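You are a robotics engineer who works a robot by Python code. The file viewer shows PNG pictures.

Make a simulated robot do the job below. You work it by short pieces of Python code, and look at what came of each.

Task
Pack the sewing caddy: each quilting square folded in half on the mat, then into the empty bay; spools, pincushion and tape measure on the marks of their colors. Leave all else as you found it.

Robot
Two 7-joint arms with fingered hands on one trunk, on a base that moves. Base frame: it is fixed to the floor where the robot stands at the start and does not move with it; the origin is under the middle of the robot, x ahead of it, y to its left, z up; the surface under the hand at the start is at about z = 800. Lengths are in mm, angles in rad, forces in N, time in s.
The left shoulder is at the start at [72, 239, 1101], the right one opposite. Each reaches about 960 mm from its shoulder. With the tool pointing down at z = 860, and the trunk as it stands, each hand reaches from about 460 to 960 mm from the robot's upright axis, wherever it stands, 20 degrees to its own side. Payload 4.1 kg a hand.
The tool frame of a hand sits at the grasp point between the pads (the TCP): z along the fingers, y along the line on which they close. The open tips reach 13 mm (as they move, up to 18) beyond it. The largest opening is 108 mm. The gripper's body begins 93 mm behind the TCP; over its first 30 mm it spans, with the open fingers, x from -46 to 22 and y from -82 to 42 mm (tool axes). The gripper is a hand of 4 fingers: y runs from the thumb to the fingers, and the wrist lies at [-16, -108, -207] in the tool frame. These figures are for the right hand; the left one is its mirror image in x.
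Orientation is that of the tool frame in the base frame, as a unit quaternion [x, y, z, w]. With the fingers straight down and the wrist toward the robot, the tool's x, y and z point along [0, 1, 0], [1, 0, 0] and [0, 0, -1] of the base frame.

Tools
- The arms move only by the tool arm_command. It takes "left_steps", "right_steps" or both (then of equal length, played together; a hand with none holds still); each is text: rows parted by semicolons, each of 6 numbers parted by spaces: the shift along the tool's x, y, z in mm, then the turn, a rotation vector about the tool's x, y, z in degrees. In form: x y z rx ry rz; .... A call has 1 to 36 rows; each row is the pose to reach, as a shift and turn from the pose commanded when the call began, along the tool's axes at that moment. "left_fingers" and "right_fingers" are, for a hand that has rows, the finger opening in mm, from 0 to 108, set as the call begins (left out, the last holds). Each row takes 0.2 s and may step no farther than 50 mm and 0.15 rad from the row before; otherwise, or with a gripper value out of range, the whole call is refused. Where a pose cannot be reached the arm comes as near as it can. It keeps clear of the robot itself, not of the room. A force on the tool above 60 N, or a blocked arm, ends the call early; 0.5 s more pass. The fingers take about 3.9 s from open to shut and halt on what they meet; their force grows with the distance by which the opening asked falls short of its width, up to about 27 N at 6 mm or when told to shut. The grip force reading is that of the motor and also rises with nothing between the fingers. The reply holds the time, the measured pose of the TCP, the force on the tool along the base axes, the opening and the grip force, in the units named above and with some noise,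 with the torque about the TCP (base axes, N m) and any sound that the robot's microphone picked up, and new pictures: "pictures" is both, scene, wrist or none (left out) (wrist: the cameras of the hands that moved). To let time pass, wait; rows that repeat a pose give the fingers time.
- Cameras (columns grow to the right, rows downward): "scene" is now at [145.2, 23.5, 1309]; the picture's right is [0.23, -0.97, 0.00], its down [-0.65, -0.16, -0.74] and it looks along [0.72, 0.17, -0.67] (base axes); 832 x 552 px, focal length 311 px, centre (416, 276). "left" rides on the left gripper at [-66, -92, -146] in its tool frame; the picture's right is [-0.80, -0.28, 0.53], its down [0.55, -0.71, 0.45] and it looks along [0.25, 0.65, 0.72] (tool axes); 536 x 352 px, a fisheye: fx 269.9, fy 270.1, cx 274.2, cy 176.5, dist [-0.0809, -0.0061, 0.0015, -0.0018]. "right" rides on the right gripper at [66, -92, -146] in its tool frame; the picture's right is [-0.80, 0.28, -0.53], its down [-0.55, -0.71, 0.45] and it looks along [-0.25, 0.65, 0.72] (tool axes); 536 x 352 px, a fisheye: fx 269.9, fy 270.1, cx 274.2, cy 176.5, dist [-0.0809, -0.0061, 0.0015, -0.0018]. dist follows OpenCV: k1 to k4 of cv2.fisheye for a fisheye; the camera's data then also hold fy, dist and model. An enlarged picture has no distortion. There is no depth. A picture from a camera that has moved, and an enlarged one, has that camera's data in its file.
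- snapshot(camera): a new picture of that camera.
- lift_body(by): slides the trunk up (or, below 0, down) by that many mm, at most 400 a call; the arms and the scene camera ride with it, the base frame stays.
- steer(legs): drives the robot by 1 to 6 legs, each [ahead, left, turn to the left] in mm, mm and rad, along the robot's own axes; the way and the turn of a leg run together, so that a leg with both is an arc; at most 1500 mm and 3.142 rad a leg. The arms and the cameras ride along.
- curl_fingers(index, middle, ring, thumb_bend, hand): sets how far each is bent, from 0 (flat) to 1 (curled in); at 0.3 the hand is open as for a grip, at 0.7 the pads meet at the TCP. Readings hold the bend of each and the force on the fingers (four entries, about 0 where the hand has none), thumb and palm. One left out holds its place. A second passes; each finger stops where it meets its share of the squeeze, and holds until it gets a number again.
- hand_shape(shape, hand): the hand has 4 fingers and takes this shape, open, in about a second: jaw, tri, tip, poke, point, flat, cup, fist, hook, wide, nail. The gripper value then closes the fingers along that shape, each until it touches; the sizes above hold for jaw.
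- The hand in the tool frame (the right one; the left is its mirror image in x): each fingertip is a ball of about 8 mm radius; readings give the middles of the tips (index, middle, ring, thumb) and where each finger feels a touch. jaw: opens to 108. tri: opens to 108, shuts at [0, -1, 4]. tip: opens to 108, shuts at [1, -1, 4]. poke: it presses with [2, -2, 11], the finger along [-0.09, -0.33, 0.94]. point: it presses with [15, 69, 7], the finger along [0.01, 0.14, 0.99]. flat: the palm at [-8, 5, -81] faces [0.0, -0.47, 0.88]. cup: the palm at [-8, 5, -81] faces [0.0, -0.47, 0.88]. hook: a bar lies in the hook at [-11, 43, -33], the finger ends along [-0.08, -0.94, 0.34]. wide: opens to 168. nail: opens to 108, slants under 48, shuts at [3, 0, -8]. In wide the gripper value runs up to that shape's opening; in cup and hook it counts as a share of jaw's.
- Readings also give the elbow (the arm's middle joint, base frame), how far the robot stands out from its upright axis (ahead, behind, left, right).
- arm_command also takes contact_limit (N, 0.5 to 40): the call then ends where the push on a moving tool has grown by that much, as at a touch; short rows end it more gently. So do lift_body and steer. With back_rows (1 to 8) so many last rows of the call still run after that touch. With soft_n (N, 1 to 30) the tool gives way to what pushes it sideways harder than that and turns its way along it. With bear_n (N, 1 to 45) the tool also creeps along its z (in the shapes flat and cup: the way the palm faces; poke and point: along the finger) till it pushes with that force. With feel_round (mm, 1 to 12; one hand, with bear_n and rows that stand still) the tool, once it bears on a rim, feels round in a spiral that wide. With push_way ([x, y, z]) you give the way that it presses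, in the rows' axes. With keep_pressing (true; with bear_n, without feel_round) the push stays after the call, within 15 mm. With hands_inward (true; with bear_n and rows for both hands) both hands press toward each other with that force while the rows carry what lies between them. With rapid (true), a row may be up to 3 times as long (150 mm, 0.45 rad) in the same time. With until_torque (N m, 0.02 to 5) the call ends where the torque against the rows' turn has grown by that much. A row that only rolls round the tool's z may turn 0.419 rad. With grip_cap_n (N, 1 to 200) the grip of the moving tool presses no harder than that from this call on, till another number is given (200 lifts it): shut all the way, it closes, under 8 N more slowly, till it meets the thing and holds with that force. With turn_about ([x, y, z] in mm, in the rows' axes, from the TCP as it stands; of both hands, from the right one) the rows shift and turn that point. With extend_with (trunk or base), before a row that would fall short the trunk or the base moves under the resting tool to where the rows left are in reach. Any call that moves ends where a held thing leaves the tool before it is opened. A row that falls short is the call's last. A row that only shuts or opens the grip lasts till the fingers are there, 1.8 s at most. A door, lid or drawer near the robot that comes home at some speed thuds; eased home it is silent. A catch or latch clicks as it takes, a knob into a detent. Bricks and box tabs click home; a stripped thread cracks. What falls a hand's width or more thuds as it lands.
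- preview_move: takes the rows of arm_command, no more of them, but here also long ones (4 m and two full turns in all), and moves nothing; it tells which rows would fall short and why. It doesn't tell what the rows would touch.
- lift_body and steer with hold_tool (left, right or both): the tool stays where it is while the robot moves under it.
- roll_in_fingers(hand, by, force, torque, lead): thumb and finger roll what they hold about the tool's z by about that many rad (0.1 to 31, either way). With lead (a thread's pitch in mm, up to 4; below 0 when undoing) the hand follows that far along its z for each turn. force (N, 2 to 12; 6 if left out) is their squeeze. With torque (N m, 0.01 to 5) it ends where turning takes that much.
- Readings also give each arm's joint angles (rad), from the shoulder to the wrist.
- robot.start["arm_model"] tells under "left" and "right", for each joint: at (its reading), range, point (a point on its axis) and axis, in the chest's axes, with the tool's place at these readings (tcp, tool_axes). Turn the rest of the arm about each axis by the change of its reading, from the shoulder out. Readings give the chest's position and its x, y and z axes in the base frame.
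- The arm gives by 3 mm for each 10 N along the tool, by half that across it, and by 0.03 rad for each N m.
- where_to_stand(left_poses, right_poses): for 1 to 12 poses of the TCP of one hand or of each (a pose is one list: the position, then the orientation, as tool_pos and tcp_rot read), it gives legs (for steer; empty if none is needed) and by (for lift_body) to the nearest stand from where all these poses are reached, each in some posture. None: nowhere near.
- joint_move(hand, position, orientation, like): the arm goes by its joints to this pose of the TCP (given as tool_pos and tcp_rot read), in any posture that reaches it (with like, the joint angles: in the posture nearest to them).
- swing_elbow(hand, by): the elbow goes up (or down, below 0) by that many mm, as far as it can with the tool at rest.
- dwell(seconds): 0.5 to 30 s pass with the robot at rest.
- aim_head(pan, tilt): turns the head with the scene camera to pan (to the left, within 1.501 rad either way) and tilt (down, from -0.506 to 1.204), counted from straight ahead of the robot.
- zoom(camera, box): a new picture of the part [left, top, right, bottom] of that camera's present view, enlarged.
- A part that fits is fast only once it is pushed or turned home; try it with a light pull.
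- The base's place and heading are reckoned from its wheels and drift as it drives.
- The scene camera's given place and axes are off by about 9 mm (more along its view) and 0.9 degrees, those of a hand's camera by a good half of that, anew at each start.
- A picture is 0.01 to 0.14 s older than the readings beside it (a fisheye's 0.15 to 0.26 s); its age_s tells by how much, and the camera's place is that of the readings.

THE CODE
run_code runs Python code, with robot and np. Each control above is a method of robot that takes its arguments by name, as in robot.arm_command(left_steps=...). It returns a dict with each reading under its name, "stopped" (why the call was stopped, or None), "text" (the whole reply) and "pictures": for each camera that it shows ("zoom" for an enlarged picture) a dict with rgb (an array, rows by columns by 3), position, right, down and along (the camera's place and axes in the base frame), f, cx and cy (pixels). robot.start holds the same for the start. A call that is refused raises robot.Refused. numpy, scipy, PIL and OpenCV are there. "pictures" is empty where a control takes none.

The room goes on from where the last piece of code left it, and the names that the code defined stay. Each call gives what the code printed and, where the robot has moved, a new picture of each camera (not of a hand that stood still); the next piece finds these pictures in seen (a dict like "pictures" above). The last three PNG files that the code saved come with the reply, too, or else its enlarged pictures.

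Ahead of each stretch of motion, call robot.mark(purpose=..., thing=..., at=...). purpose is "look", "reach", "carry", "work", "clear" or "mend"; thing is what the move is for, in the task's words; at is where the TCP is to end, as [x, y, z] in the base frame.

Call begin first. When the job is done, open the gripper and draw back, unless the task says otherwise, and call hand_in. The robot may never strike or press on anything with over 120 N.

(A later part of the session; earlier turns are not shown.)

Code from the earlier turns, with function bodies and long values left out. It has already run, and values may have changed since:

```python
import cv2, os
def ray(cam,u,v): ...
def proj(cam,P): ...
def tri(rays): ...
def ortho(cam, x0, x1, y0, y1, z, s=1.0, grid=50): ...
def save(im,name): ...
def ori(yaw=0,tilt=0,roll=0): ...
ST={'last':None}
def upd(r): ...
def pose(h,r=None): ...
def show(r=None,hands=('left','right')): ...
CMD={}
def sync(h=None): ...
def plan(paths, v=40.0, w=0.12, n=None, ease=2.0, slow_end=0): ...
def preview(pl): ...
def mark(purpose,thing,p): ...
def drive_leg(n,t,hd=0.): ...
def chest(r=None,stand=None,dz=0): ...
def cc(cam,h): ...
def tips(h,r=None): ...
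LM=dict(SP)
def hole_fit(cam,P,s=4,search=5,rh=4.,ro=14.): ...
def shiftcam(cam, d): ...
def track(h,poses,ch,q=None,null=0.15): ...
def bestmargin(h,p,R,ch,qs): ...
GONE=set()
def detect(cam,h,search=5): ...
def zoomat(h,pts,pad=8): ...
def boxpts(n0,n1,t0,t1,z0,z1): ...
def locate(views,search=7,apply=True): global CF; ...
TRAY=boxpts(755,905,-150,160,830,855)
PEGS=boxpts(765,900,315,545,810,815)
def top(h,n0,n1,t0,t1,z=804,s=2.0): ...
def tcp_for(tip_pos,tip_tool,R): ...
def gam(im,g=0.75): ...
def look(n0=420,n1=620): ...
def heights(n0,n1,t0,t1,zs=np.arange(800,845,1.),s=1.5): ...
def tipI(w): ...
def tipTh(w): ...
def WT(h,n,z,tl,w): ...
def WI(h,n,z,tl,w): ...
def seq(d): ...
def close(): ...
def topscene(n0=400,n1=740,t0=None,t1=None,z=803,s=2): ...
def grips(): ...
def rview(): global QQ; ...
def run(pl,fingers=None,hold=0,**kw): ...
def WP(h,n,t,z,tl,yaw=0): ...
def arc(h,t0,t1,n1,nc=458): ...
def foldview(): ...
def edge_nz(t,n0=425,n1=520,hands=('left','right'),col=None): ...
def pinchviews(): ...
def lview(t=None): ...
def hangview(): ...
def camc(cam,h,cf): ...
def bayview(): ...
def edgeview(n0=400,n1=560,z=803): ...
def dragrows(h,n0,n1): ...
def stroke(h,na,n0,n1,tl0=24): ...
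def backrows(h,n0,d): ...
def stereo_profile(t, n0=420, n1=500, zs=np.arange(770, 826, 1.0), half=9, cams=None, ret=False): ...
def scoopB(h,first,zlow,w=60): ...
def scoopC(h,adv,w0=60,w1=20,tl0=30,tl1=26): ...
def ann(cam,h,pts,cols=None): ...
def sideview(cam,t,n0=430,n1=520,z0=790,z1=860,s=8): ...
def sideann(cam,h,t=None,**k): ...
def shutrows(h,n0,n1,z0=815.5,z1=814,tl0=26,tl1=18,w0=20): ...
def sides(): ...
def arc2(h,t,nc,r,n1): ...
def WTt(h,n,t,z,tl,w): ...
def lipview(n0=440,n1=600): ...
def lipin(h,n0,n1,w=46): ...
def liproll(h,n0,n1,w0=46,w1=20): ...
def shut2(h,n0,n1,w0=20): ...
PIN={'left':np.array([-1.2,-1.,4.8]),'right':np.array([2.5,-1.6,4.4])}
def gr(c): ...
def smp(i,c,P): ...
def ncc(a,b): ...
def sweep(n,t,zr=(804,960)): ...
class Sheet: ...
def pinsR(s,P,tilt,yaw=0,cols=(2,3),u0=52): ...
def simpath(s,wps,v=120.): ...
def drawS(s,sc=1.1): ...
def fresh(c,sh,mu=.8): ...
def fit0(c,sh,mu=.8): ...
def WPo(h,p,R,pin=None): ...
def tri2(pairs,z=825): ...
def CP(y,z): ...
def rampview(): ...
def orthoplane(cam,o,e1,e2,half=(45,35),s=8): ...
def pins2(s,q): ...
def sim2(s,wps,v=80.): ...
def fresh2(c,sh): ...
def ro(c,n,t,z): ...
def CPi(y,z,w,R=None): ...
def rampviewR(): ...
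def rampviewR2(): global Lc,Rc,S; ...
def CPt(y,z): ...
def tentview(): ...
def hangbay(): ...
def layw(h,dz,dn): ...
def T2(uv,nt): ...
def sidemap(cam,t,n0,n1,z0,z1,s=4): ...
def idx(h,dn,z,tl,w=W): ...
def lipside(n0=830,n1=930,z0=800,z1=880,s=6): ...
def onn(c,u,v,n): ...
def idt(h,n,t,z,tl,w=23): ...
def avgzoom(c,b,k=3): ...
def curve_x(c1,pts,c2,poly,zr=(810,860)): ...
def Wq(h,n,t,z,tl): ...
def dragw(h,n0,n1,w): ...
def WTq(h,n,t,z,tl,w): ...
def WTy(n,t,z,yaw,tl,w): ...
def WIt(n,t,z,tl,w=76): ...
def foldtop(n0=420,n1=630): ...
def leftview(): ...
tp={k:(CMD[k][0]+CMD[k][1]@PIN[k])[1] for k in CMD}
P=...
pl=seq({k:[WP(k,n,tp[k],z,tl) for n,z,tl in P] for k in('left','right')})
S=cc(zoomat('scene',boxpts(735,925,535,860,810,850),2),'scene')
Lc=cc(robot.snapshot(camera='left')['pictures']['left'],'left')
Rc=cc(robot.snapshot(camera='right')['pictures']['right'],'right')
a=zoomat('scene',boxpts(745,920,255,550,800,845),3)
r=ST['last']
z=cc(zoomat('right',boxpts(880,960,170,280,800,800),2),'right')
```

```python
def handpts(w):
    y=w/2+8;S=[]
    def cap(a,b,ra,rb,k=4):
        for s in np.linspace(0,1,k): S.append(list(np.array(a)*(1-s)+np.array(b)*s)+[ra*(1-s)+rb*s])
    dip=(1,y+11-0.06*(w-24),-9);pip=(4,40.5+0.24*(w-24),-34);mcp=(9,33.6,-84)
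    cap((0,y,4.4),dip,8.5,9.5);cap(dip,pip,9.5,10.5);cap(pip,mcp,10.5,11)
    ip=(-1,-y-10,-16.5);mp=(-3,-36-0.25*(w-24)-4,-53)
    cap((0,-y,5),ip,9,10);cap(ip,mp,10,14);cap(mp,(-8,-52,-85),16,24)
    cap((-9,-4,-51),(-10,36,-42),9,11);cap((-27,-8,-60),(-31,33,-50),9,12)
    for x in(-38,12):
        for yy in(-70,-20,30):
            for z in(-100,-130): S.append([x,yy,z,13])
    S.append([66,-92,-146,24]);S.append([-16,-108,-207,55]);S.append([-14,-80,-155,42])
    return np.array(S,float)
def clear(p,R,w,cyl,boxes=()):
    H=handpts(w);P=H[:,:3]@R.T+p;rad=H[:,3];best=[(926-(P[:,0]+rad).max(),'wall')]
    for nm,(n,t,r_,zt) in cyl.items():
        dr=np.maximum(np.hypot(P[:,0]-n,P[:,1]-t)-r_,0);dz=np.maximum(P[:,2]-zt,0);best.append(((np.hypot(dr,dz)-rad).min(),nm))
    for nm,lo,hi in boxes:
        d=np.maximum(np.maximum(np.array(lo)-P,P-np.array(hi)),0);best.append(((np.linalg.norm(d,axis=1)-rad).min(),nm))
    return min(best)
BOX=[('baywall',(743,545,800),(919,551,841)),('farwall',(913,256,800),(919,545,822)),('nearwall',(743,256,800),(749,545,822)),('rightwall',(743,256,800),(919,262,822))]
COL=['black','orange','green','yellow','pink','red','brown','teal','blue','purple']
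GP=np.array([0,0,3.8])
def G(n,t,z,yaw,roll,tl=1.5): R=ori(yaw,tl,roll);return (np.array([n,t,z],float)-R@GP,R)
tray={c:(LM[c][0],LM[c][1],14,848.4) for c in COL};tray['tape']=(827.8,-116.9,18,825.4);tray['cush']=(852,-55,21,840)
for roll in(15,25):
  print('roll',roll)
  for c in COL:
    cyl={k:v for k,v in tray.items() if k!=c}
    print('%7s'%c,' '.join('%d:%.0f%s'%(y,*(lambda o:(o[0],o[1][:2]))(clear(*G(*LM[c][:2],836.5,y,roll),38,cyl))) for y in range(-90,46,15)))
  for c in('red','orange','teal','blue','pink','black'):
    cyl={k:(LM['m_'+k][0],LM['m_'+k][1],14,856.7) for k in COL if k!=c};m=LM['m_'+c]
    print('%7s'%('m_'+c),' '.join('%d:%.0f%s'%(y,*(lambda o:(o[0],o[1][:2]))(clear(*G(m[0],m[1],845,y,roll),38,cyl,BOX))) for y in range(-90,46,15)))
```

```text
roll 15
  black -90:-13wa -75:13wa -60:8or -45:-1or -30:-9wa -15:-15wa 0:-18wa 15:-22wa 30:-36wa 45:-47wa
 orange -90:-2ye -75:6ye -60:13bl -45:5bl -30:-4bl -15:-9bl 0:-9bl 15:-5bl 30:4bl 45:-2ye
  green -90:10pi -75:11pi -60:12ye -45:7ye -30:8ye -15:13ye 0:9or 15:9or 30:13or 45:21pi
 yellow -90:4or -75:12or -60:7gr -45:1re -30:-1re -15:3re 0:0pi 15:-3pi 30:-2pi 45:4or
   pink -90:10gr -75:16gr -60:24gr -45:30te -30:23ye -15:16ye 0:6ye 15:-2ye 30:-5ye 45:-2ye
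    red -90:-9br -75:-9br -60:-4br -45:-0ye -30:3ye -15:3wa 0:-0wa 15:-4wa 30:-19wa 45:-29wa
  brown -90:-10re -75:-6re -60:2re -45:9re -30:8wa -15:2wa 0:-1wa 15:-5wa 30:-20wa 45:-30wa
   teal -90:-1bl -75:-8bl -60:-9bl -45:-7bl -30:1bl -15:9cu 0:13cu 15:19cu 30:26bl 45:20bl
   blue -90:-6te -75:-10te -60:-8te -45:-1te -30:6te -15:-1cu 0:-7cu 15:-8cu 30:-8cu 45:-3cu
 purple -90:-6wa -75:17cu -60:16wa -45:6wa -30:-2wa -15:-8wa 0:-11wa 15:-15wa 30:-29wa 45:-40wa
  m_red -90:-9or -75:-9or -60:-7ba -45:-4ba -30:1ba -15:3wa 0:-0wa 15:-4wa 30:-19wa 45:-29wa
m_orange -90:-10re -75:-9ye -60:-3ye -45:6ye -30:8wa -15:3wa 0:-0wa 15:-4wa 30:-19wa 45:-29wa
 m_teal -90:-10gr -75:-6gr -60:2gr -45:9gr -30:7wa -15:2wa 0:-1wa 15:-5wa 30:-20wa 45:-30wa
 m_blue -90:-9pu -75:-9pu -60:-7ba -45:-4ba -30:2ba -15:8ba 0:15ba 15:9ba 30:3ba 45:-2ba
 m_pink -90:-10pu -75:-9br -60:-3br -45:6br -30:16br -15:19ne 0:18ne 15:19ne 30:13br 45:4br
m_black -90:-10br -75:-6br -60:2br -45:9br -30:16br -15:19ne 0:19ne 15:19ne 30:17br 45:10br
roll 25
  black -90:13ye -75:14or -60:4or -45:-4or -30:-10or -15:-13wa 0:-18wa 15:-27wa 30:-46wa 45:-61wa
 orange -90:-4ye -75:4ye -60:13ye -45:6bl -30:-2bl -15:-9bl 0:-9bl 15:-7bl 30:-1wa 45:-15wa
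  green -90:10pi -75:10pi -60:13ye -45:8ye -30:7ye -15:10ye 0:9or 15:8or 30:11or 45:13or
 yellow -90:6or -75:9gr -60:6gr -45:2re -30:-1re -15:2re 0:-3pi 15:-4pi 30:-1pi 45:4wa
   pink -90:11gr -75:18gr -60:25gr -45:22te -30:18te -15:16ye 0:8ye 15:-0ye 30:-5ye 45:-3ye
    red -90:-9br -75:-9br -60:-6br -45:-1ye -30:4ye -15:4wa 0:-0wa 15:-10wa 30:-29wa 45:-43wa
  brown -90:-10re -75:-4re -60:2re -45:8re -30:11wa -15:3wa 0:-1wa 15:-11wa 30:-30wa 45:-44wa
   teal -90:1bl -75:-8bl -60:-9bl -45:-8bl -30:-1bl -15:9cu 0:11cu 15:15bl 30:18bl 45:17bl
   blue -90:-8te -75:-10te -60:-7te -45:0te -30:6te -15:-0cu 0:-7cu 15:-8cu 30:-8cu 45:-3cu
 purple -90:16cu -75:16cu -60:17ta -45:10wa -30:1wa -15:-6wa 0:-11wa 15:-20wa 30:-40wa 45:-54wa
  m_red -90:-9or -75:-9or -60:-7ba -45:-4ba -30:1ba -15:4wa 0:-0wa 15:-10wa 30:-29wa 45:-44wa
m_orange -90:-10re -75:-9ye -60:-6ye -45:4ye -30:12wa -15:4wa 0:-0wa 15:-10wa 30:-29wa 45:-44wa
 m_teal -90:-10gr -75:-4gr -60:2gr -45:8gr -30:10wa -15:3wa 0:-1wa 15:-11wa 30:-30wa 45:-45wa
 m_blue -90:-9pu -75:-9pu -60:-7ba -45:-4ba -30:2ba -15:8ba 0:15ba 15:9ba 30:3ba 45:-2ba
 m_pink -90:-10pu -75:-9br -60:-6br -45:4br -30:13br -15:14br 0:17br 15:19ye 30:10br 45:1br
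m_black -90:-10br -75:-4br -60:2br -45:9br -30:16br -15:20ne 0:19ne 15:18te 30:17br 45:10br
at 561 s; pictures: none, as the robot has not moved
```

```python
ORD=[('green',-15,-30),('pink',-30,-15),('yellow',-12,-30),('orange',-58,-30),('black',-65,-25),('brown',-40,-20),('red',-40,-22),('teal',5,-30),('blue',-36,-5),('purple',-60,-15)]
left=dict(tray);placed={}
for c,y0,y1 in ORD:
    left.pop(c);m=LM['m_'+c]
    print(c,clear(*G(*LM[c][:2],836.5,y0,15),40,left),clear(*G(m[0],m[1],845,y1,15),36,placed,BOX));placed[c]=(m[0],m[1],14,856.7)
poses=[]
for c,y0,y1 in[ORD[0],ORD[4],ORD[6],ORD[7],ORD[8],ORD[9]]:
    m=LM['m_'+c];poses+=[G(*LM[c][:2],836.5,y0,15),G(m[0],m[1],845,y1,15)]
for sn in(60,110,140):
  for st in(260,330,400):
    for dz in(0,100):
        o=track('right',poses,chest(stand=(sn,st),dz=dz))
        print(sn,st,dz,'err',max(x[1] for x in o),'margins',[float(x[3]) for x in o])
```

```text
green (np.float64(12.75156524185074), 'yellow') (np.float64(8.032872780937964), 'wall')
pink (np.float64(23.368029999596907), 'yellow') (np.float64(19.681498614362628), 'nearwall')
yellow (np.float64(4.273627647150306), 'red') (np.float64(8.122666056701632), 'wall')
orange (np.float64(11.98282976625903), 'black') (np.float64(8.753603018910098), 'wall')
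black (np.float64(12.302939639504302), 'wall') (np.float64(21.27656825673095), 'nearwall')
brown (np.float64(10.935742754853841), 'red') (np.float64(19.971605949523067), 'pink')
red (np.float64(13.30081233908038), 'wall') (np.float64(4.741344642412333), 'baywall')
teal (np.float64(14.0744856608373), 'cush') (np.float64(7.721166738856596), 'wall')
blue (np.float64(9.377314413508415), 'cush') (np.float64(12.861006201229731), 'baywall')
purple (np.float64(15.447741196861784), 'wall') (np.float64(19.597722191054537), 'nearwall')
60 260 0 err 0.883 margins [0.95, 0.46, 0.59, 0.81, 0.86, 0.0, 0.28, 0.66, 0.92, 0.45, 0.8, 0.55]
60 260 100 err 0.812 margins [0.85, 0.5, 0.67, 0.81, 0.91, 0.0, 0.3, 0.65, 0.86, 0.41, 0.91, 0.5]
60 330 0 err 0.155 margins [0.94, 0.75, 0.63, 0.83, 0.9, 0.0, 0.08, 0.84, 0.98, 0.68, 0.87, 0.75]
60 330 100 err 0.0 margins [0.88, 0.72, 0.72, 0.89, 0.92, 0.05, 0.06, 0.83, 0.93, 0.63, 0.91, 0.7]
60 400 0 err 0.111 margins [0.96, 0.85, 0.67, 0.84, 0.95, 0.57, 0.0, 0.86, 0.88, 0.86, 0.74, 0.9]
60 400 100 err 0.152 margins [0.93, 0.89, 0.76, 0.87, 0.96, 0.58, 0.0, 0.93, 1.0, 0.81, 0.77, 0.88]
110 260 0 err 0.247 margins [0.76, 0.67, 0.56, 0.77, 0.81, 0.0, 0.39, 0.78, 0.86, 0.54, 0.75, 0.62]
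110 260 100 err 0.14 margins [0.73, 0.62, 0.63, 0.84, 0.85, 0.0, 0.43, 0.74, 0.8, 0.49, 0.86, 0.56]
110 330 0 err 0.0 margins [0.75, 0.79, 0.59, 0.78, 0.85, 0.52, 0.16, 0.79, 0.92, 0.74, 0.82, 0.81]
110 330 100 err 0.0 margins [0.71, 0.8, 0.67, 0.85, 0.85, 0.48, 0.16, 0.87, 0.86, 0.68, 0.89, 0.74]
110 400 0 err 0.036 margins [0.77, 0.81, 0.62, 0.79, 0.9, 0.73, 0.0, 0.81, 0.97, 0.92, 0.89, 0.85]
110 400 100 err 0.069 margins [0.74, 0.89, 0.71, 0.83, 0.87, 0.68, 0.0, 0.88, 0.97, 0.86, 0.94, 0.89]
140 260 0 err 0.0 margins [0.66, 0.71, 0.54, 0.75, 0.77, 0.32, 0.44, 0.75, 0.75, 0.58, 0.72, 0.65]
140 260 100 err 0.0 margins [0.62, 0.66, 0.61, 0.81, 0.82, 0.28, 0.51, 0.78, 0.71, 0.51, 0.82, 0.58]
140 330 0 err 0.0 margins [0.64, 0.76, 0.57, 0.75, 0.82, 0.58, 0.2, 0.77, 0.82, 0.76, 0.79, 0.82]
140 330 100 err 0.0 margins [0.6, 0.84, 0.64, 0.81, 0.81, 0.53, 0.21, 0.84, 0.78, 0.7, 0.85, 0.76]
140 400 0 err 0.012 margins [0.66, 0.78, 0.6, 0.76, 0.87, 0.78, 0.0, 0.78, 0.92, 0.9, 0.87, 0.82]
140 400 100 err 0.038 margins [0.63, 0.85, 0.68, 0.75, 0.83, 0.72, 0.0, 0.85, 0.9, 0.88, 0.9, 0.86]
at 561 s; pictures: none, as the robot has not moved
```

```python
SN,STt=100,325
off=np.array([-36.3-SN,698.1-STt,0])
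pg,Rg=G(*LM['green'][:2],912,-15,15)
pl=plan({'left':[(np.array([720,815,945.]),ori(0,14)),(np.array([570,875,980.]),ori(8,12)),(np.array([450,1010,990.]),ori(18,10))],
         'right':[(np.array([770,575,920.]),ori(-5,11,5)),(np.array([690,535,921.]),ori(-11,5,11)),(pg+off+[-12,0,4],Rg)]},v=42)
pv=preview(pl);print(len(pl['left'][0]),pv)
if 'every row' in pv:
    mark('reach','green spool',pl['right'][0][-1])
    r=run(pl,fingers={'right':40});show()
    mark('reach','green spool',pg)
    r=upd(robot.steer(legs=[drive_leg(SN,STt)]));sync();show();print(r['stands out'])
    D=locate([(zoomat('scene',PEGS),'scene'),(zoomat('scene',TRAY),'scene'),(zoomat('right',boxpts(765,900,-140,150,845,850)),'right'),(zoomat('left',PEGS),'left')]);show()
```

```text
14 every row is in reach
left fingertips at the last pose, as now bent (base frame): [[61.0, 1110.0, 989.0], [30.0, 1096.0, 1039.0], [14.0, 1107.0, 1048.0], [30.0, 1086.0, 983.0]]
right fingertips at the last pose, as now bent (base frame): [[417.0, 702.0, 916.0], [396.0, 676.0, 967.0], [394.0, 656.0, 971.0], [378.0, 696.0, 916.0]]
t 563.8 stopped None base [-36.3 698.1] 0.002 chest z 939.1
left [ 449.  1009.9  990.1] [17.9 10.1 -0.2] F [-1.6 -0.5 -1.1] w 23.6 g 0.1 ff [0.0, 0.1, 0.0, 0.0, 0.0, 0.1] elbow [ 136.7 1266.1 1134. ]
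    tips [[0.0, 19.0, 4.0], [8.8, -4.0, -50.6], [27.3, -7.4, -60.2], [0.8, -20.3, 3.1]] q [2.149, 1.695, -1.494, 2.187, -1.677, 1.504, -1.911]
right [626.9 507.7 919.6] [-14.8   1.7  15. ] F [ 0.9  0.2 -1.1] w 38.2 g 0.2 ff [0.0, 0.0, 0.0, 0.1, 0.1, 0.0] elbow [ 308.8  197.9 1074. ]
    tips [[0.7, 27.0, 4.7], [-9.9, -4.1, -51.2], [-26.9, -7.8, -60.5], [-1.9, -27.6, 3.0]] q [1.639, 1.227, -1.192, 1.724, -1.785, 1.272, -1.878]
t 566.6 stopped None base [ 97.1 320.6] -0.007 chest z 939.1
left [583.9 635.3 990.2] [17.9 10.1 -0.1] F [-2.3 -1.4 -0.9] w 23.6 g 0.1 ff [0.0, 0.1, 0.1, 0.0, 0.0, 0.1] elbow [ 272.8  891.3 1135. ]
    tips [[0.0, 19.0, 4.0], [8.8, -4.0, -50.6], [27.3, -7.4, -60.2], [0.8, -20.3, 3.1]] q [2.149, 1.695, -1.494, 2.187, -1.677, 1.506, -1.913]
right [760.7 132.7 919.9] [-14.8   1.6  15. ] F [ 0.4  0.3 -0.9] w 38.2 g 0.1 ff [0.0, 0.1, 0.0, 0.0, 0.0, 0.0] elbow [ 442.1 -175.8 1075. ]
    tips [[0.7, 27.0, 4.7], [-9.9, -4.1, -51.2], [-26.9, -7.8, -60.5], [-1.9, -27.6, 3.0]] q [1.639, 1.227, -1.192, 1.724, -1.785, 1.272, -1.878]
[710.0, 290.0, 650.0, 570.0]
scene 10 [-3.2  0.9]
scene 9 [-2.9  1.4]
right 3 [-3.4  0.8]
left 10 [-3.4  1. ]
shift [-3.2  0.9] 0.0005 rms 0.29
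t 566.6 stopped None base [100.3 319.9] -0.008 chest z 939.1
left [587.3 634.4 990.2] [17.8 10.1 -0.1] F [-2.3 -1.4 -0.9] w 23.6 g 0.1 ff [0.0, 0.1, 0.1, 0.0, 0.0, 0.1] elbow [ 276.2  890.5 1135. ]
    tips [[0.0, 19.0, 4.0], [8.8, -4.0, -50.6], [27.3, -7.4, -60.2], [0.8, -20.3, 3.1]] q [2.149, 1.695, -1.494, 2.187, -1.677, 1.506, -1.913]
right [763.8 131.7 919.9] [-14.8   1.6  15. ] F [ 0.4  0.3 -0.9] w 38.2 g 0.1 ff [0.0, 0.1, 0.0, 0.0, 0.0, 0.0] elbow [ 445.  -176.6 1075. ]
    tips [[0.7, 27.0, 4.7], [-9.9, -4.1, -51.2], [-26.9, -7.8, -60.5], [-1.9, -27.6, 3.0]] q [1.639, 1.227, -1.192, 1.724, -1.785, 1.272, -1.878]
at 567 s; pictures: scene, right, left, 1482_zoom.png, 1484_zoom.png, 1486_zoom.png
```

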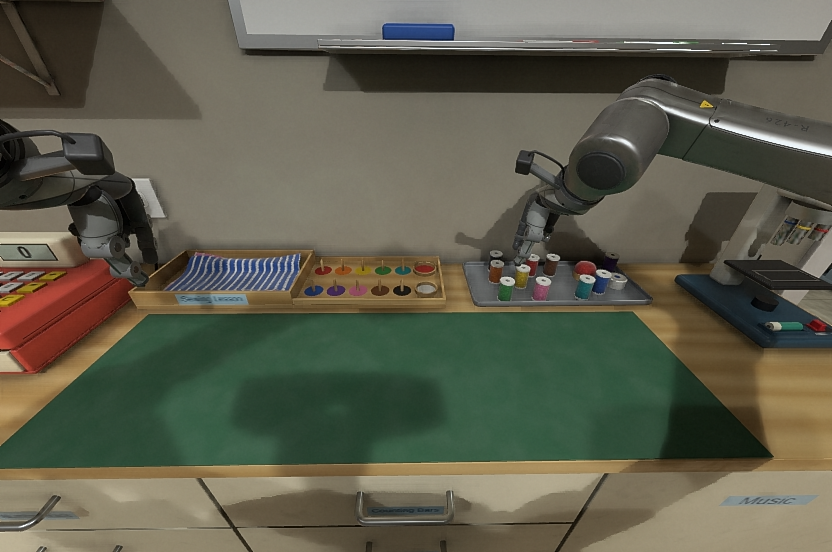

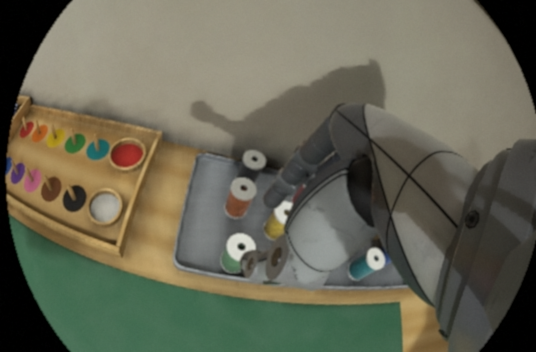

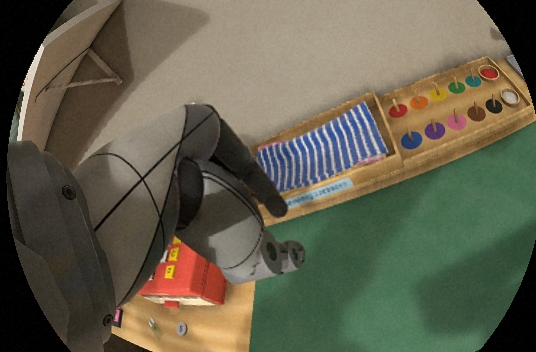

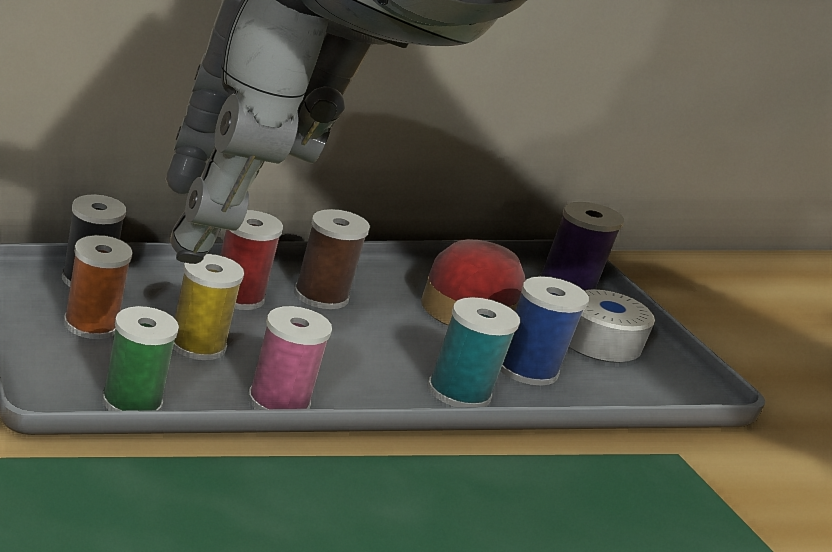

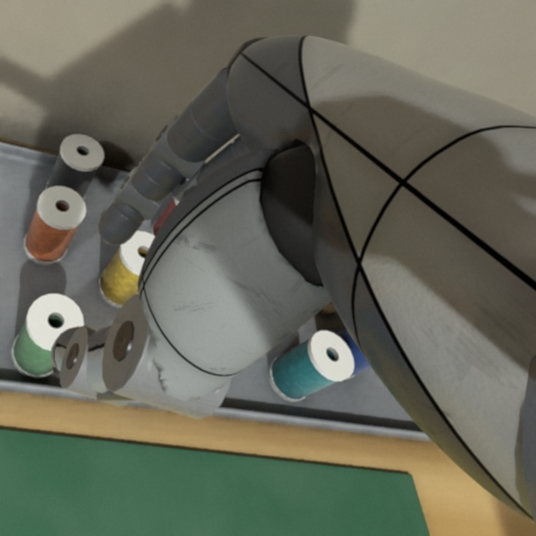

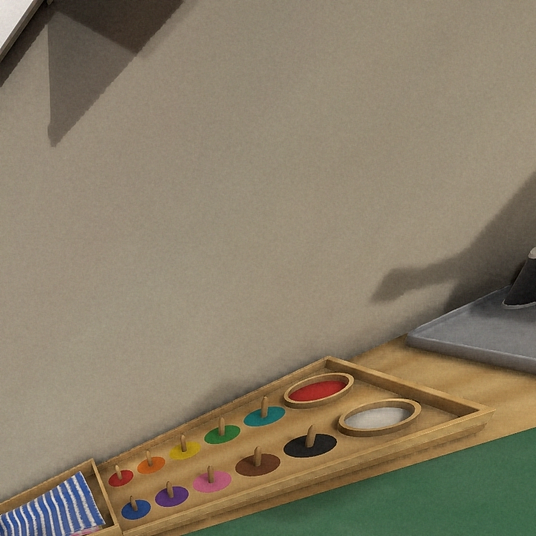

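```python
GP=np.array([-0.5,-0.2,3.8]);ZG=836.5;ZP=811.7+(ZG-803.4);RL=15;h='right'
def pickpath(c,y0,pre=()):
    n,t=LM[c][:2];return list(pre)+[G(n,t,872,y0,RL),G(n,t,852,y0,RL),G(n,t,ZG,y0,RL)]
c,y0,y1=ORD[0]
pl=plan({h:pickpath(c,y0)},v=24,slow_end=2)
print(np.round(pl[h][0],1).tolist())
mark('reach',c+' spool',pl[h][0][-1])
r=run(pl);show();print(tips(h)[[0,3]].round(1).tolist(),tips(h)[[0,3]].mean(0).round(1),LM[c])
def gripview():
    T=tips('right')[[0,3]].mean(0);bx=boxpts(T[0]-35,T[0]+35,T[1]-35,T[1]+35,T[2]-45,T[2]+25)
    a=zoomat('right',bx,1);b=zoomat('scene',bx,1)
    save(np.hstack([gam(a['rgb']),gam(b['rgb'])[8:544]]),'a.png');return cc(a,'right'),cc(b,'scene')
_=gripview()
```

```text
[[765.9, 132.1, 915.3], [771.6, 133.3, 901.1], [775.8, 134.2, 881.2], [776.1, 134.3, 863.3], [776.1, 134.3, 850.5], [776.1, 134.3, 842.9], [776.1, 134.3, 840.3]]
t 568.9 stopped None base [100.2 320. ] -0.008 chest z 939.1
left [587.  635.  990.2] [17.9 10.1 -0.2] F [-2.4 -1.4 -0.5] w 23.6 g 0.1 ff [0.1, 0.0, 0.0, 0.0, 0.0, 0.0] elbow [ 275.3  890.9 1135. ]
    tips [[0.0, 19.0, 4.0], [8.8, -4.0, -50.6], [27.3, -7.4, -60.2], [0.8, -20.3, 3.1]] q [2.149, 1.695, -1.494, 2.187, -1.677, 1.506, -1.913]
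right [777.1 134.4 840.7] [-14.8   1.6  15. ] F [-0.2  0.3 -1. ] w 38.2 g 0.1 ff [0.0, 0.1, 0.1, 0.0, 0.0, 0.1] elbow [ 457.7 -177.4 1040. ]
    tips [[0.7, 27.0, 4.7], [-9.9, -4.1, -51.2], [-26.9, -7.8, -60.5], [-1.9, -27.6, 3.0]] q [1.524, 1.19, -1.232, 1.754, -1.909, 1.173, -1.805]
[[803.7, 129.3, 837.1], [750.2, 140.5, 836.5]] [777.  134.9 836.8] [776.1 134.8 848.4]
at 569 s; pictures: scene, right, a.png
```

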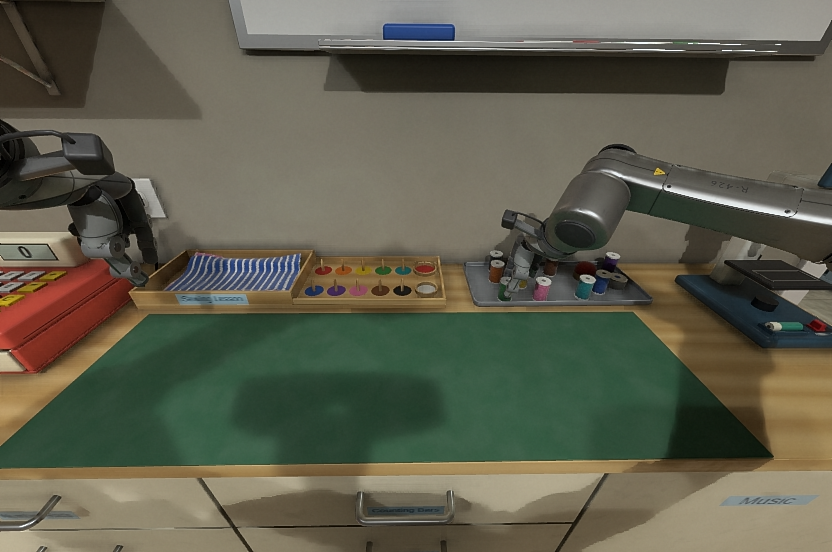

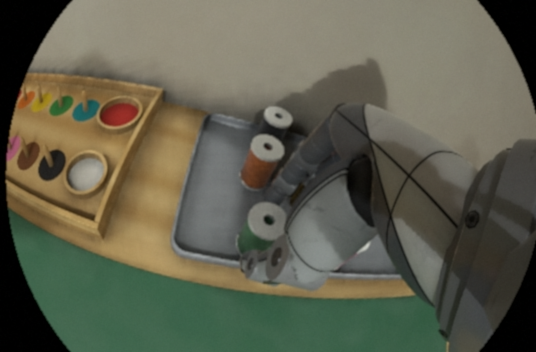

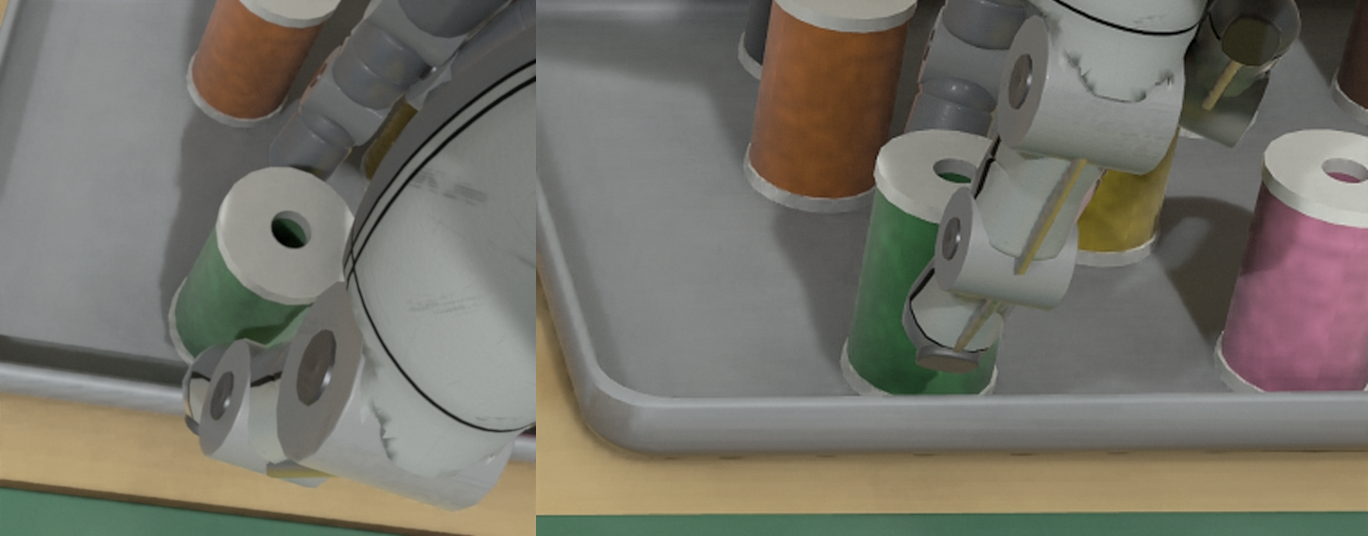

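```python
def overlay(cam,circles,s=1):
    im=gam(cam['rgb']).copy();a=np.linspace(0,2*np.pi,48,endpoint=False)
    for (n,t,z),r_,col in circles:
        for u,v in proj(cam,np.stack([n+r_*np.cos(a),t+r_*np.sin(a),np.full(48,z)],-1)): cv2.circle(im,(int(round(u)),int(round(v))),1,col,-1)
    return im
def spoolview(extra=(),name='a.png',half=36,down=50):
    p,R=pose('right');T=p+R@GP;top=np.array([T[0],T[1],T[2]+848.4-ZG]);bx=boxpts(T[0]-half,T[0]+half,T[1]-half,T[1]+half,T[2]-down,T[2]+22)
    A=cc(zoomat('right',bx,1),'right');B=cc(zoomat('scene',bx,1),'scene')
    o=hole_fit(A,top,search=6);Q=o[0] if o is not None and o[1]>0.6 else top
    print('top off grip',(Q-top).round(1)[:2],'score',None if o is None else round(float(o[1]),2),'top',Q.round(1))
    C=[(Q,14,(255,0,0)),(Q-[0,0,45],14,(0,255,255))]+list(extra)
    save(np.hstack([overlay(A,C),overlay(B,C)[8:544]]),name);return Q,A,B
pl=seq({h:[CMD[h]]*3})
r=run(pl,fingers=20,grip_cap_n=10);show()
Q,A,B=spoolview()
```

```text
t 570.8 stopped None base [100.2 320. ] -0.008 chest z 939.1
left [587.  635.  990.2] [17.9 10.1 -0.2] F [-2.4 -1.4 -0.5] w 23.6 g 0.0 ff [0.1, 0.1, 0.0, 0.1, 0.0, 0.1] elbow [ 275.3  890.9 1135. ]
    tips [[0.0, 19.0, 4.0], [8.8, -4.0, -50.6], [27.3, -7.4, -60.2], [0.8, -20.3, 3.1]] q [2.149, 1.695, -1.494, 2.187, -1.677, 1.506, -1.913]
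right [777.1 134.3 840.7] [-14.9   1.7  15. ] F [-0.2  0.3 -1.1] w 23.8 g 9.6 ff [9.3, 0.0, 0.0, 0.1, 9.3, 0.0] elbow [ 457.7 -177.4 1040. ]
    tips [[0.5, 17.3, 4.1], [-8.7, -2.6, -60.4], [-26.9, -5.5, -69.2], [-1.1, -20.0, 2.4]] q [1.524, 1.19, -1.232, 1.754, -1.911, 1.173, -1.805]
top off grip [-1.  1.] score 0.87 top [776.2 135.8 848.8]
at 571 s; pictures: scene, right, a.png
```

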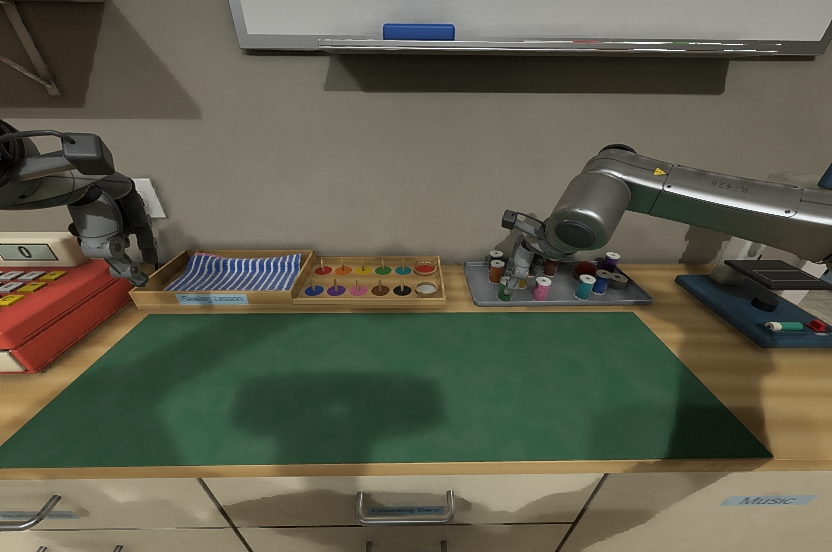

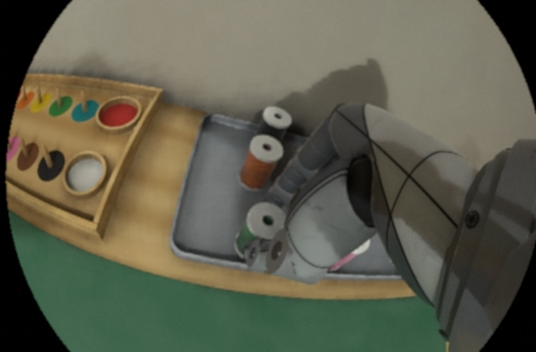

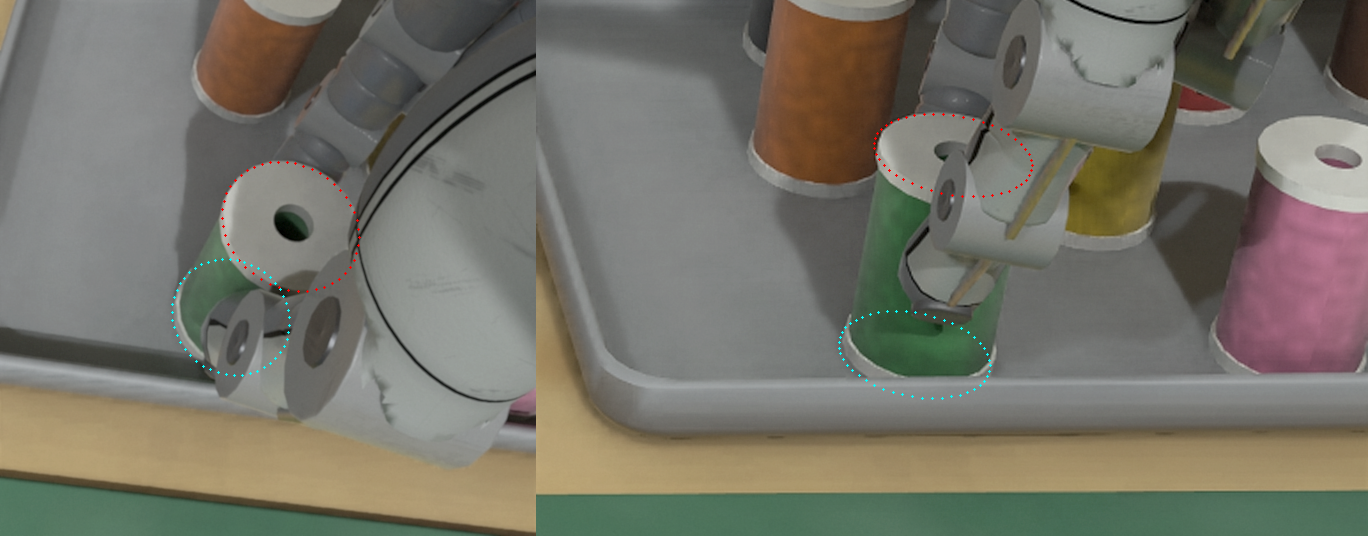

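```python
def Gs(sp,n,t,z,yaw,tl=1.5): R=ori(yaw,tl,RL);return (np.array([n,t,z],float)-R@sp,R)
def carrypath(sp,a,y0,m,y1,zg=None,zh=883,zc=908):
    zg=ZG if zg is None else zg
    a=np.array(a[:2],float);m=np.array(m[:2],float);d=(m-a)/np.linalg.norm(m-a)
    W=[(a,zg+18,y0),(a+d*1,zc-28,y0),(a+d*24,zc-5,y0+(y1-y0)*.1),((a+m)/2,zc+2,(y0+y1)/2),(m-d*26,zc-2,y0+(y1-y0)*.92),(m-d*2,zh+10,y1),(m,zh,y1)]
    return [Gs(sp,p[0],p[1],z,y) for p,z,y in W]
p,R=pose(h);sp=R.T@(Q-[0,0,848.4-ZG]-p);print(sp)
GONE.add(c)
pl=plan({h:carrypath(sp,Q,y0,LM['m_'+c],y1)},v=40,slow_end=2)
print(np.round([p+R@sp for p,R in zip(*pl[h])]).tolist())
mark('carry',c+' spool',pl[h][0][-1])
r=run(pl);show()
def hovercheck(c):
    m=LM['m_'+c]
    cam=zoomat('right',boxpts(765,900,max(315,m[1]-110),min(545,m[1]+110),810,815))
    D=detect(cam,'right',3);print([(d[0],(d[1]-LM[d[0]])[:2].round(1).tolist()) for d in D if d[0].startswith('m_')])
    return spoolview([(m,18.7,(255,255,0)),(m+[0,0,30],1.5,(255,0,255))],down=85)
Q,A,B=hovercheck(c);print('top - mark',(Q-LM['m_'+c])[:2].round(1))
```

```text
[ 0.2 -1.4  3.9]
[[776.0, 136.0, 846.0], [776.0, 136.0, 874.0], [784.0, 155.0, 902.0], [797.0, 190.0, 907.0], [811.0, 224.0, 909.0], [824.0, 259.0, 910.0], [838.0, 294.0, 910.0], [851.0, 329.0, 908.0], [863.0, 359.0, 906.0], [871.0, 379.0, 899.0], [874.0, 386.0, 888.0], [874.0, 386.0, 883.0]]
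t 573.7 stopped None base [100.2 320. ] -0.008 chest z 939.1
left [586.9 635.8 990.1] [17.9 10.1 -0.2] F [-1.5 -1.2 -0.5] w 23.6 g 0.0 ff [0.1, 0.0, 0.0, 0.1, 0.1, 0.0] elbow [ 276.2  890.5 1135. ]
    tips [[0.0, 19.0, 4.0], [8.8, -4.0, -50.6], [27.3, -7.4, -60.2], [0.8, -20.3, 3.1]] q [2.15, 1.693, -1.494, 2.189, -1.676, 1.508, -1.911]
right [875.4 385.1 886.9] [-29.9   1.6  14.8] F [-0.4  0.3 -0.6] w 23.8 g 9.8 ff [9.2, 0.1, 0.0, 0.0, 9.2, 0.1] elbow [ 564.1   97.8 1067. ]
    tips [[0.5, 17.3, 4.1], [-9.4, -2.3, -64.7], [-27.3, -3.6, -71.0], [-1.1, -20.0, 2.4]] q [1.81, 0.44, -1.288, 1.009, -2.002, 1.421, -1.58]
[('m_orange', [1.3, 1.8]), ('m_yellow', [0.9, 1.7]), ('m_green', [1.0, 1.7]), ('m_purple', [1.0, 2.0]), ('m_pink', [1.2, 2.1]), ('m_brown', [0.9, 2.0]), ('m_black', [0.9, 2.0])]
top off grip [-0.8  0.8] score 0.6 top [874.9 386.3 895. ]
top - mark [ 1.1 -0. ]
at 574 s; pictures: scene, right, a.png
```

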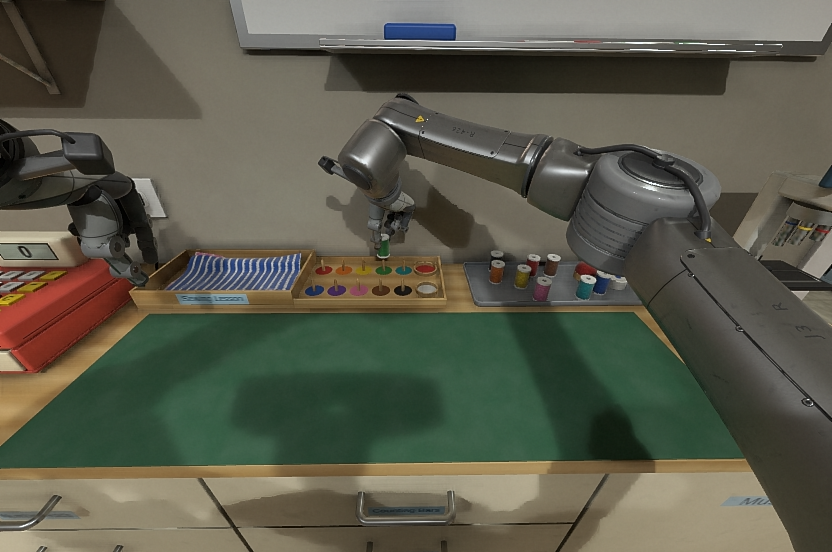

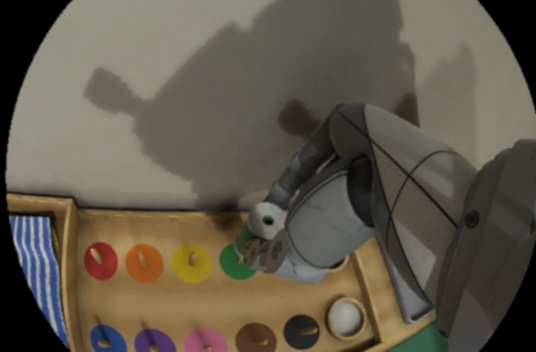

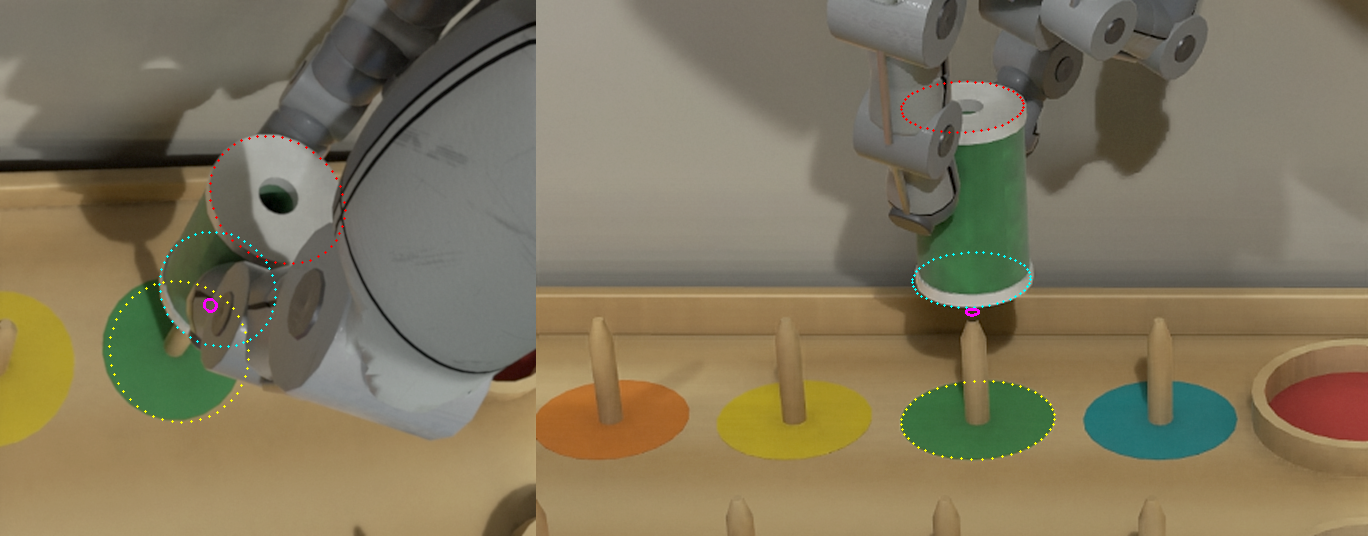

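```python
def lower(dn=0,dt=0,z1=None,zs=(878,873,867,859,851,846.5)):
    p0,R=CMD[h];g=p0+R@sp;z1=ZP+0.6 if z1 is None else z1
    return seq({h:[(p0+[dn*min(1,(k+1)/1.5),dt*min(1,(k+1)/1.5),z-g[2]],R) for k,z in enumerate(list(zs)+[z1])]})
pl=lower(-0.2,0.8)
mark('carry',c+' spool',pl[h][0][-1])
r=run(pl);show()
Q,A,B=spoolview([(LM['m_'+c],18.7,(255,255,0))])
```

```text
t 575.6 stopped None base [100.2 320. ] -0.008 chest z 939.1
left [586.9 635.7 990. ] [17.9 10.1 -0.2] F [-1.5 -1.2 -0.5] w 23.6 g 0.0 ff [0.0, 0.1, 0.0, 0.0, 0.0, 0.0] elbow [ 276.2  890.5 1135. ]
    tips [[0.0, 19.0, 4.0], [8.8, -4.0, -50.6], [27.3, -7.4, -60.2], [0.8, -20.3, 3.1]] q [2.15, 1.693, -1.494, 2.189, -1.676, 1.508, -1.911]
right [875.5 386.2 849.2] [-29.8   1.6  14.8] F [-0.9  0.7 -0.7] w 23.8 g 9.7 ff [9.2, 0.0, 0.0, 0.0, 9.2, 0.1] elbow [ 568.7   95.9 1048. ]
    tips [[0.5, 17.3, 4.1], [-9.4, -2.3, -64.7], [-27.3, -3.6, -71.0], [-1.1, -20.0, 2.4]] q [1.766, 0.431, -1.316, 1.042, -2.032, 1.386, -1.529]
top off grip [-0.8  0.8] score 0.61 top [875.  387.4 857.3]
at 576 s; pictures: scene, right, a.png
```

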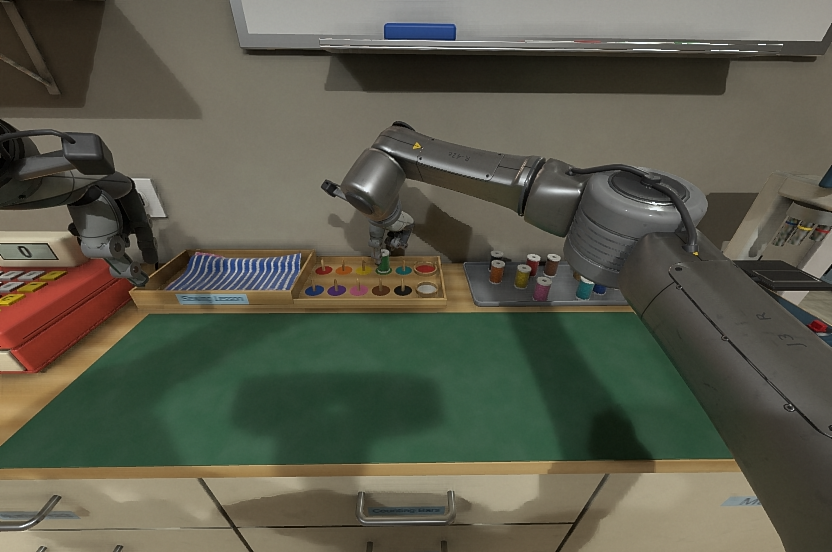

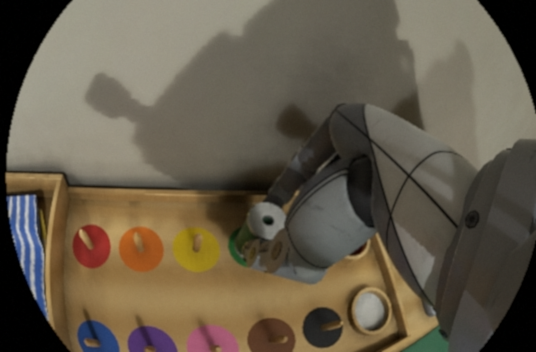

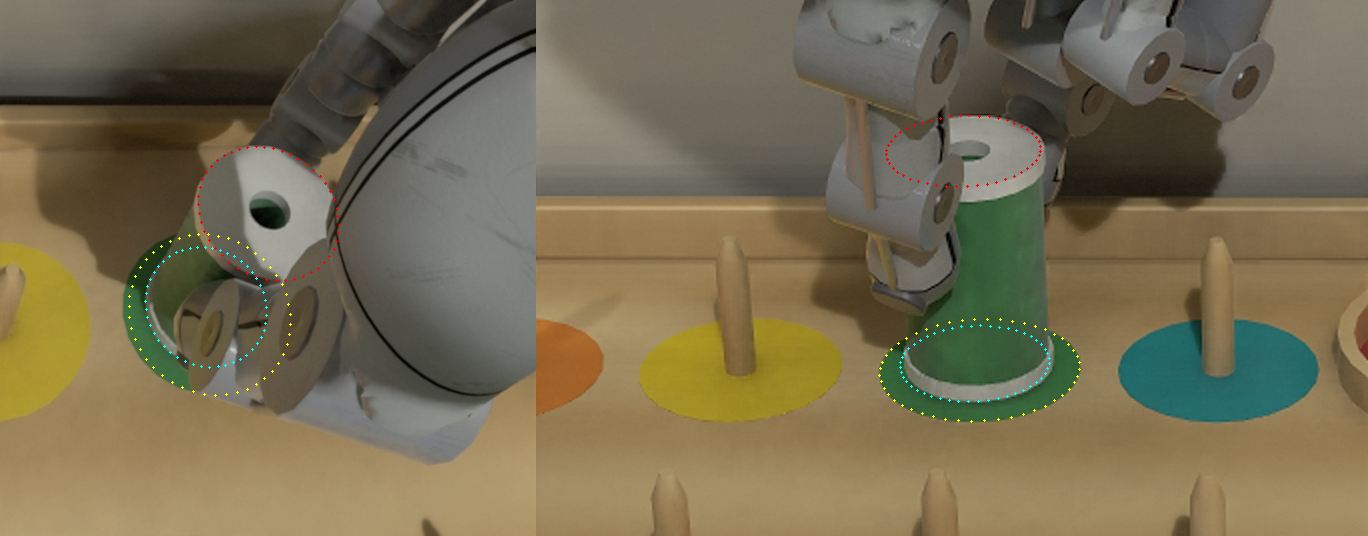

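```python
def topfit():
    p,R=pose(h);T=p+R@GP;top=np.array([T[0],T[1],T[2]+848.4-ZG])
    A=cc(zoomat('right',boxpts(T[0]-30,T[0]+30,T[1]-30,T[1]+30,T[2]-10,T[2]+22),1),'right');o=hole_fit(A,top,search=5)
    return (o[0],float(o[1]),(o[0]-top)[:2]) if o is not None else (top,0.,np.zeros(2))
def release_to(yfrom,target,y0,zg=None,f=38,zc=898,what='',wait=2,tl=1.5,rl=None):
    zg=ZG if zg is None else zg;rl=RL if rl is None else rl
    p0,R0_=CMD[h];g=p0+R0_@GP;a=g[:2];m=np.array(target[:2],float);d=(m-a)/np.linalg.norm(m-a)
    W=[(a,g[2]+14,yfrom,RL),(a+d*1,zc-22,yfrom,RL),(a+d*22,zc-4,yfrom+(y0-yfrom)*.1,RL),((a+m)/2,zc+2,(yfrom+y0)/2,(RL+rl)/2),(m-d*24,zc-8,yfrom+(y0-yfrom)*.92,rl),(m-d*2,zg+34,y0,rl),(m,zg+16,y0,rl),(m,zg,y0,rl)]
    pl=plan({h:[G(p[0],p[1],z,y,r_,tl) for p,z,y,r_ in W]},v=42,slow_end=3)
    pl={h:([p0]*wait+list(pl[h][0]),[R0_]*wait+list(pl[h][1]))}
    return pl
def fetch(i,yfrom,prev):
    global c,y0,y1,sp,Q
    c,y0,y1=ORD[i];pl=release_to(yfrom,LM[c],y0)
    k=6;p1={h:(pl[h][0][:k],pl[h][1][:k])}
    mark('reach',c+' spool',pl[h][0][-1])
    r=run(pl,fingers=38)
    if r['stopped'] or np.linalg.norm(r['right_force'])>6: show();print('STOP at reach');return False
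    Q,s,d=topfit();print('before closing: spool top off grip',d.round(1),round(s,2))
    if s>0.55 and np.linalg.norm(d)>3: show();print('STOP off centre');return False
    r=run(seq({h:[CMD[h]]*3}),fingers=20,grip_cap_n=10)
    Q,s,d=topfit();print('closed w',r['right_gripper_width'],'g',r['right_grip_force'],'ff',r['right_finger forces'],'top off',d.round(1),round(s,2))
    if not(20<r['right_gripper_width']<30 and r['right_grip_force']>6): show();print('STOP grip');return False
    p,R=pose(h)
    if s>0.55: sp=R.T@(Q-[0,0,848.4-ZG]-p)
    GONE.add(c)
    pl=plan({h:carrypath(sp,p+R@sp,y0,LM['m_'+c]+[-0.6,0.6,0],y1)},v=42,slow_end=2)
    mark('carry',c+' spool',pl[h][0][-1])
    r=run(pl);print('t',r['time_s'],r['stopped'],'w',r['right_gripper_width'],'g',r['right_grip_force'],'F',r['right_force'])
    Q,A,B=hovercheck(c);print('top - mark',(Q-LM['m_'+c])[:2].round(1));return True
ORD[7]=('teal',-8,-30)
pl=release_to(-30,LM['pink'],-30);print(np.round([p+R@GP for p,R in zip(*pl[h])]).tolist())
fetch(1,-30,'green')
```

```text
[[874.0, 386.0, 845.0], [874.0, 386.0, 845.0], [874.0, 386.0, 855.0], [873.0, 381.0, 884.0], [862.0, 346.0, 896.0], [851.0, 309.0, 898.0], [839.0, 271.0, 900.0], [828.0, 233.0, 900.0], [816.0, 195.0, 900.0], [805.0, 157.0, 898.0], [793.0, 120.0, 895.0], [783.0, 86.0, 890.0], [777.0, 67.0, 872.0], [776.0, 64.0, 852.0], [776.0, 64.0, 840.0], [776.0, 64.0, 837.0]]
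before closing: spool top off grip [-0.8  1.5] 0.83
closed w 25.6 g 9.8 ff [8.4, 0.0, 0.0, 0.0, 8.6, 0.0] top off [-0.5  2.2] 0.78
t 585.5 None w 25.5 g 10.0 F [-0.3, 1.1, -1.2]
[('m_red', [0.3, 0.4]), ('m_orange', [0.5, 0.6]), ('m_yellow', [0.4, 0.6]), ('m_blue', [0.6, 0.7]), ('m_purple', [0.6, 0.8]), ('m_pink', [0.7, 1.1])]
top off grip [-0.5  1.8] score 0.61 top [794.8 431.5 894.5]
top - mark [1.4 0.9]
at 586 s; pictures: scene, right, a.png
```

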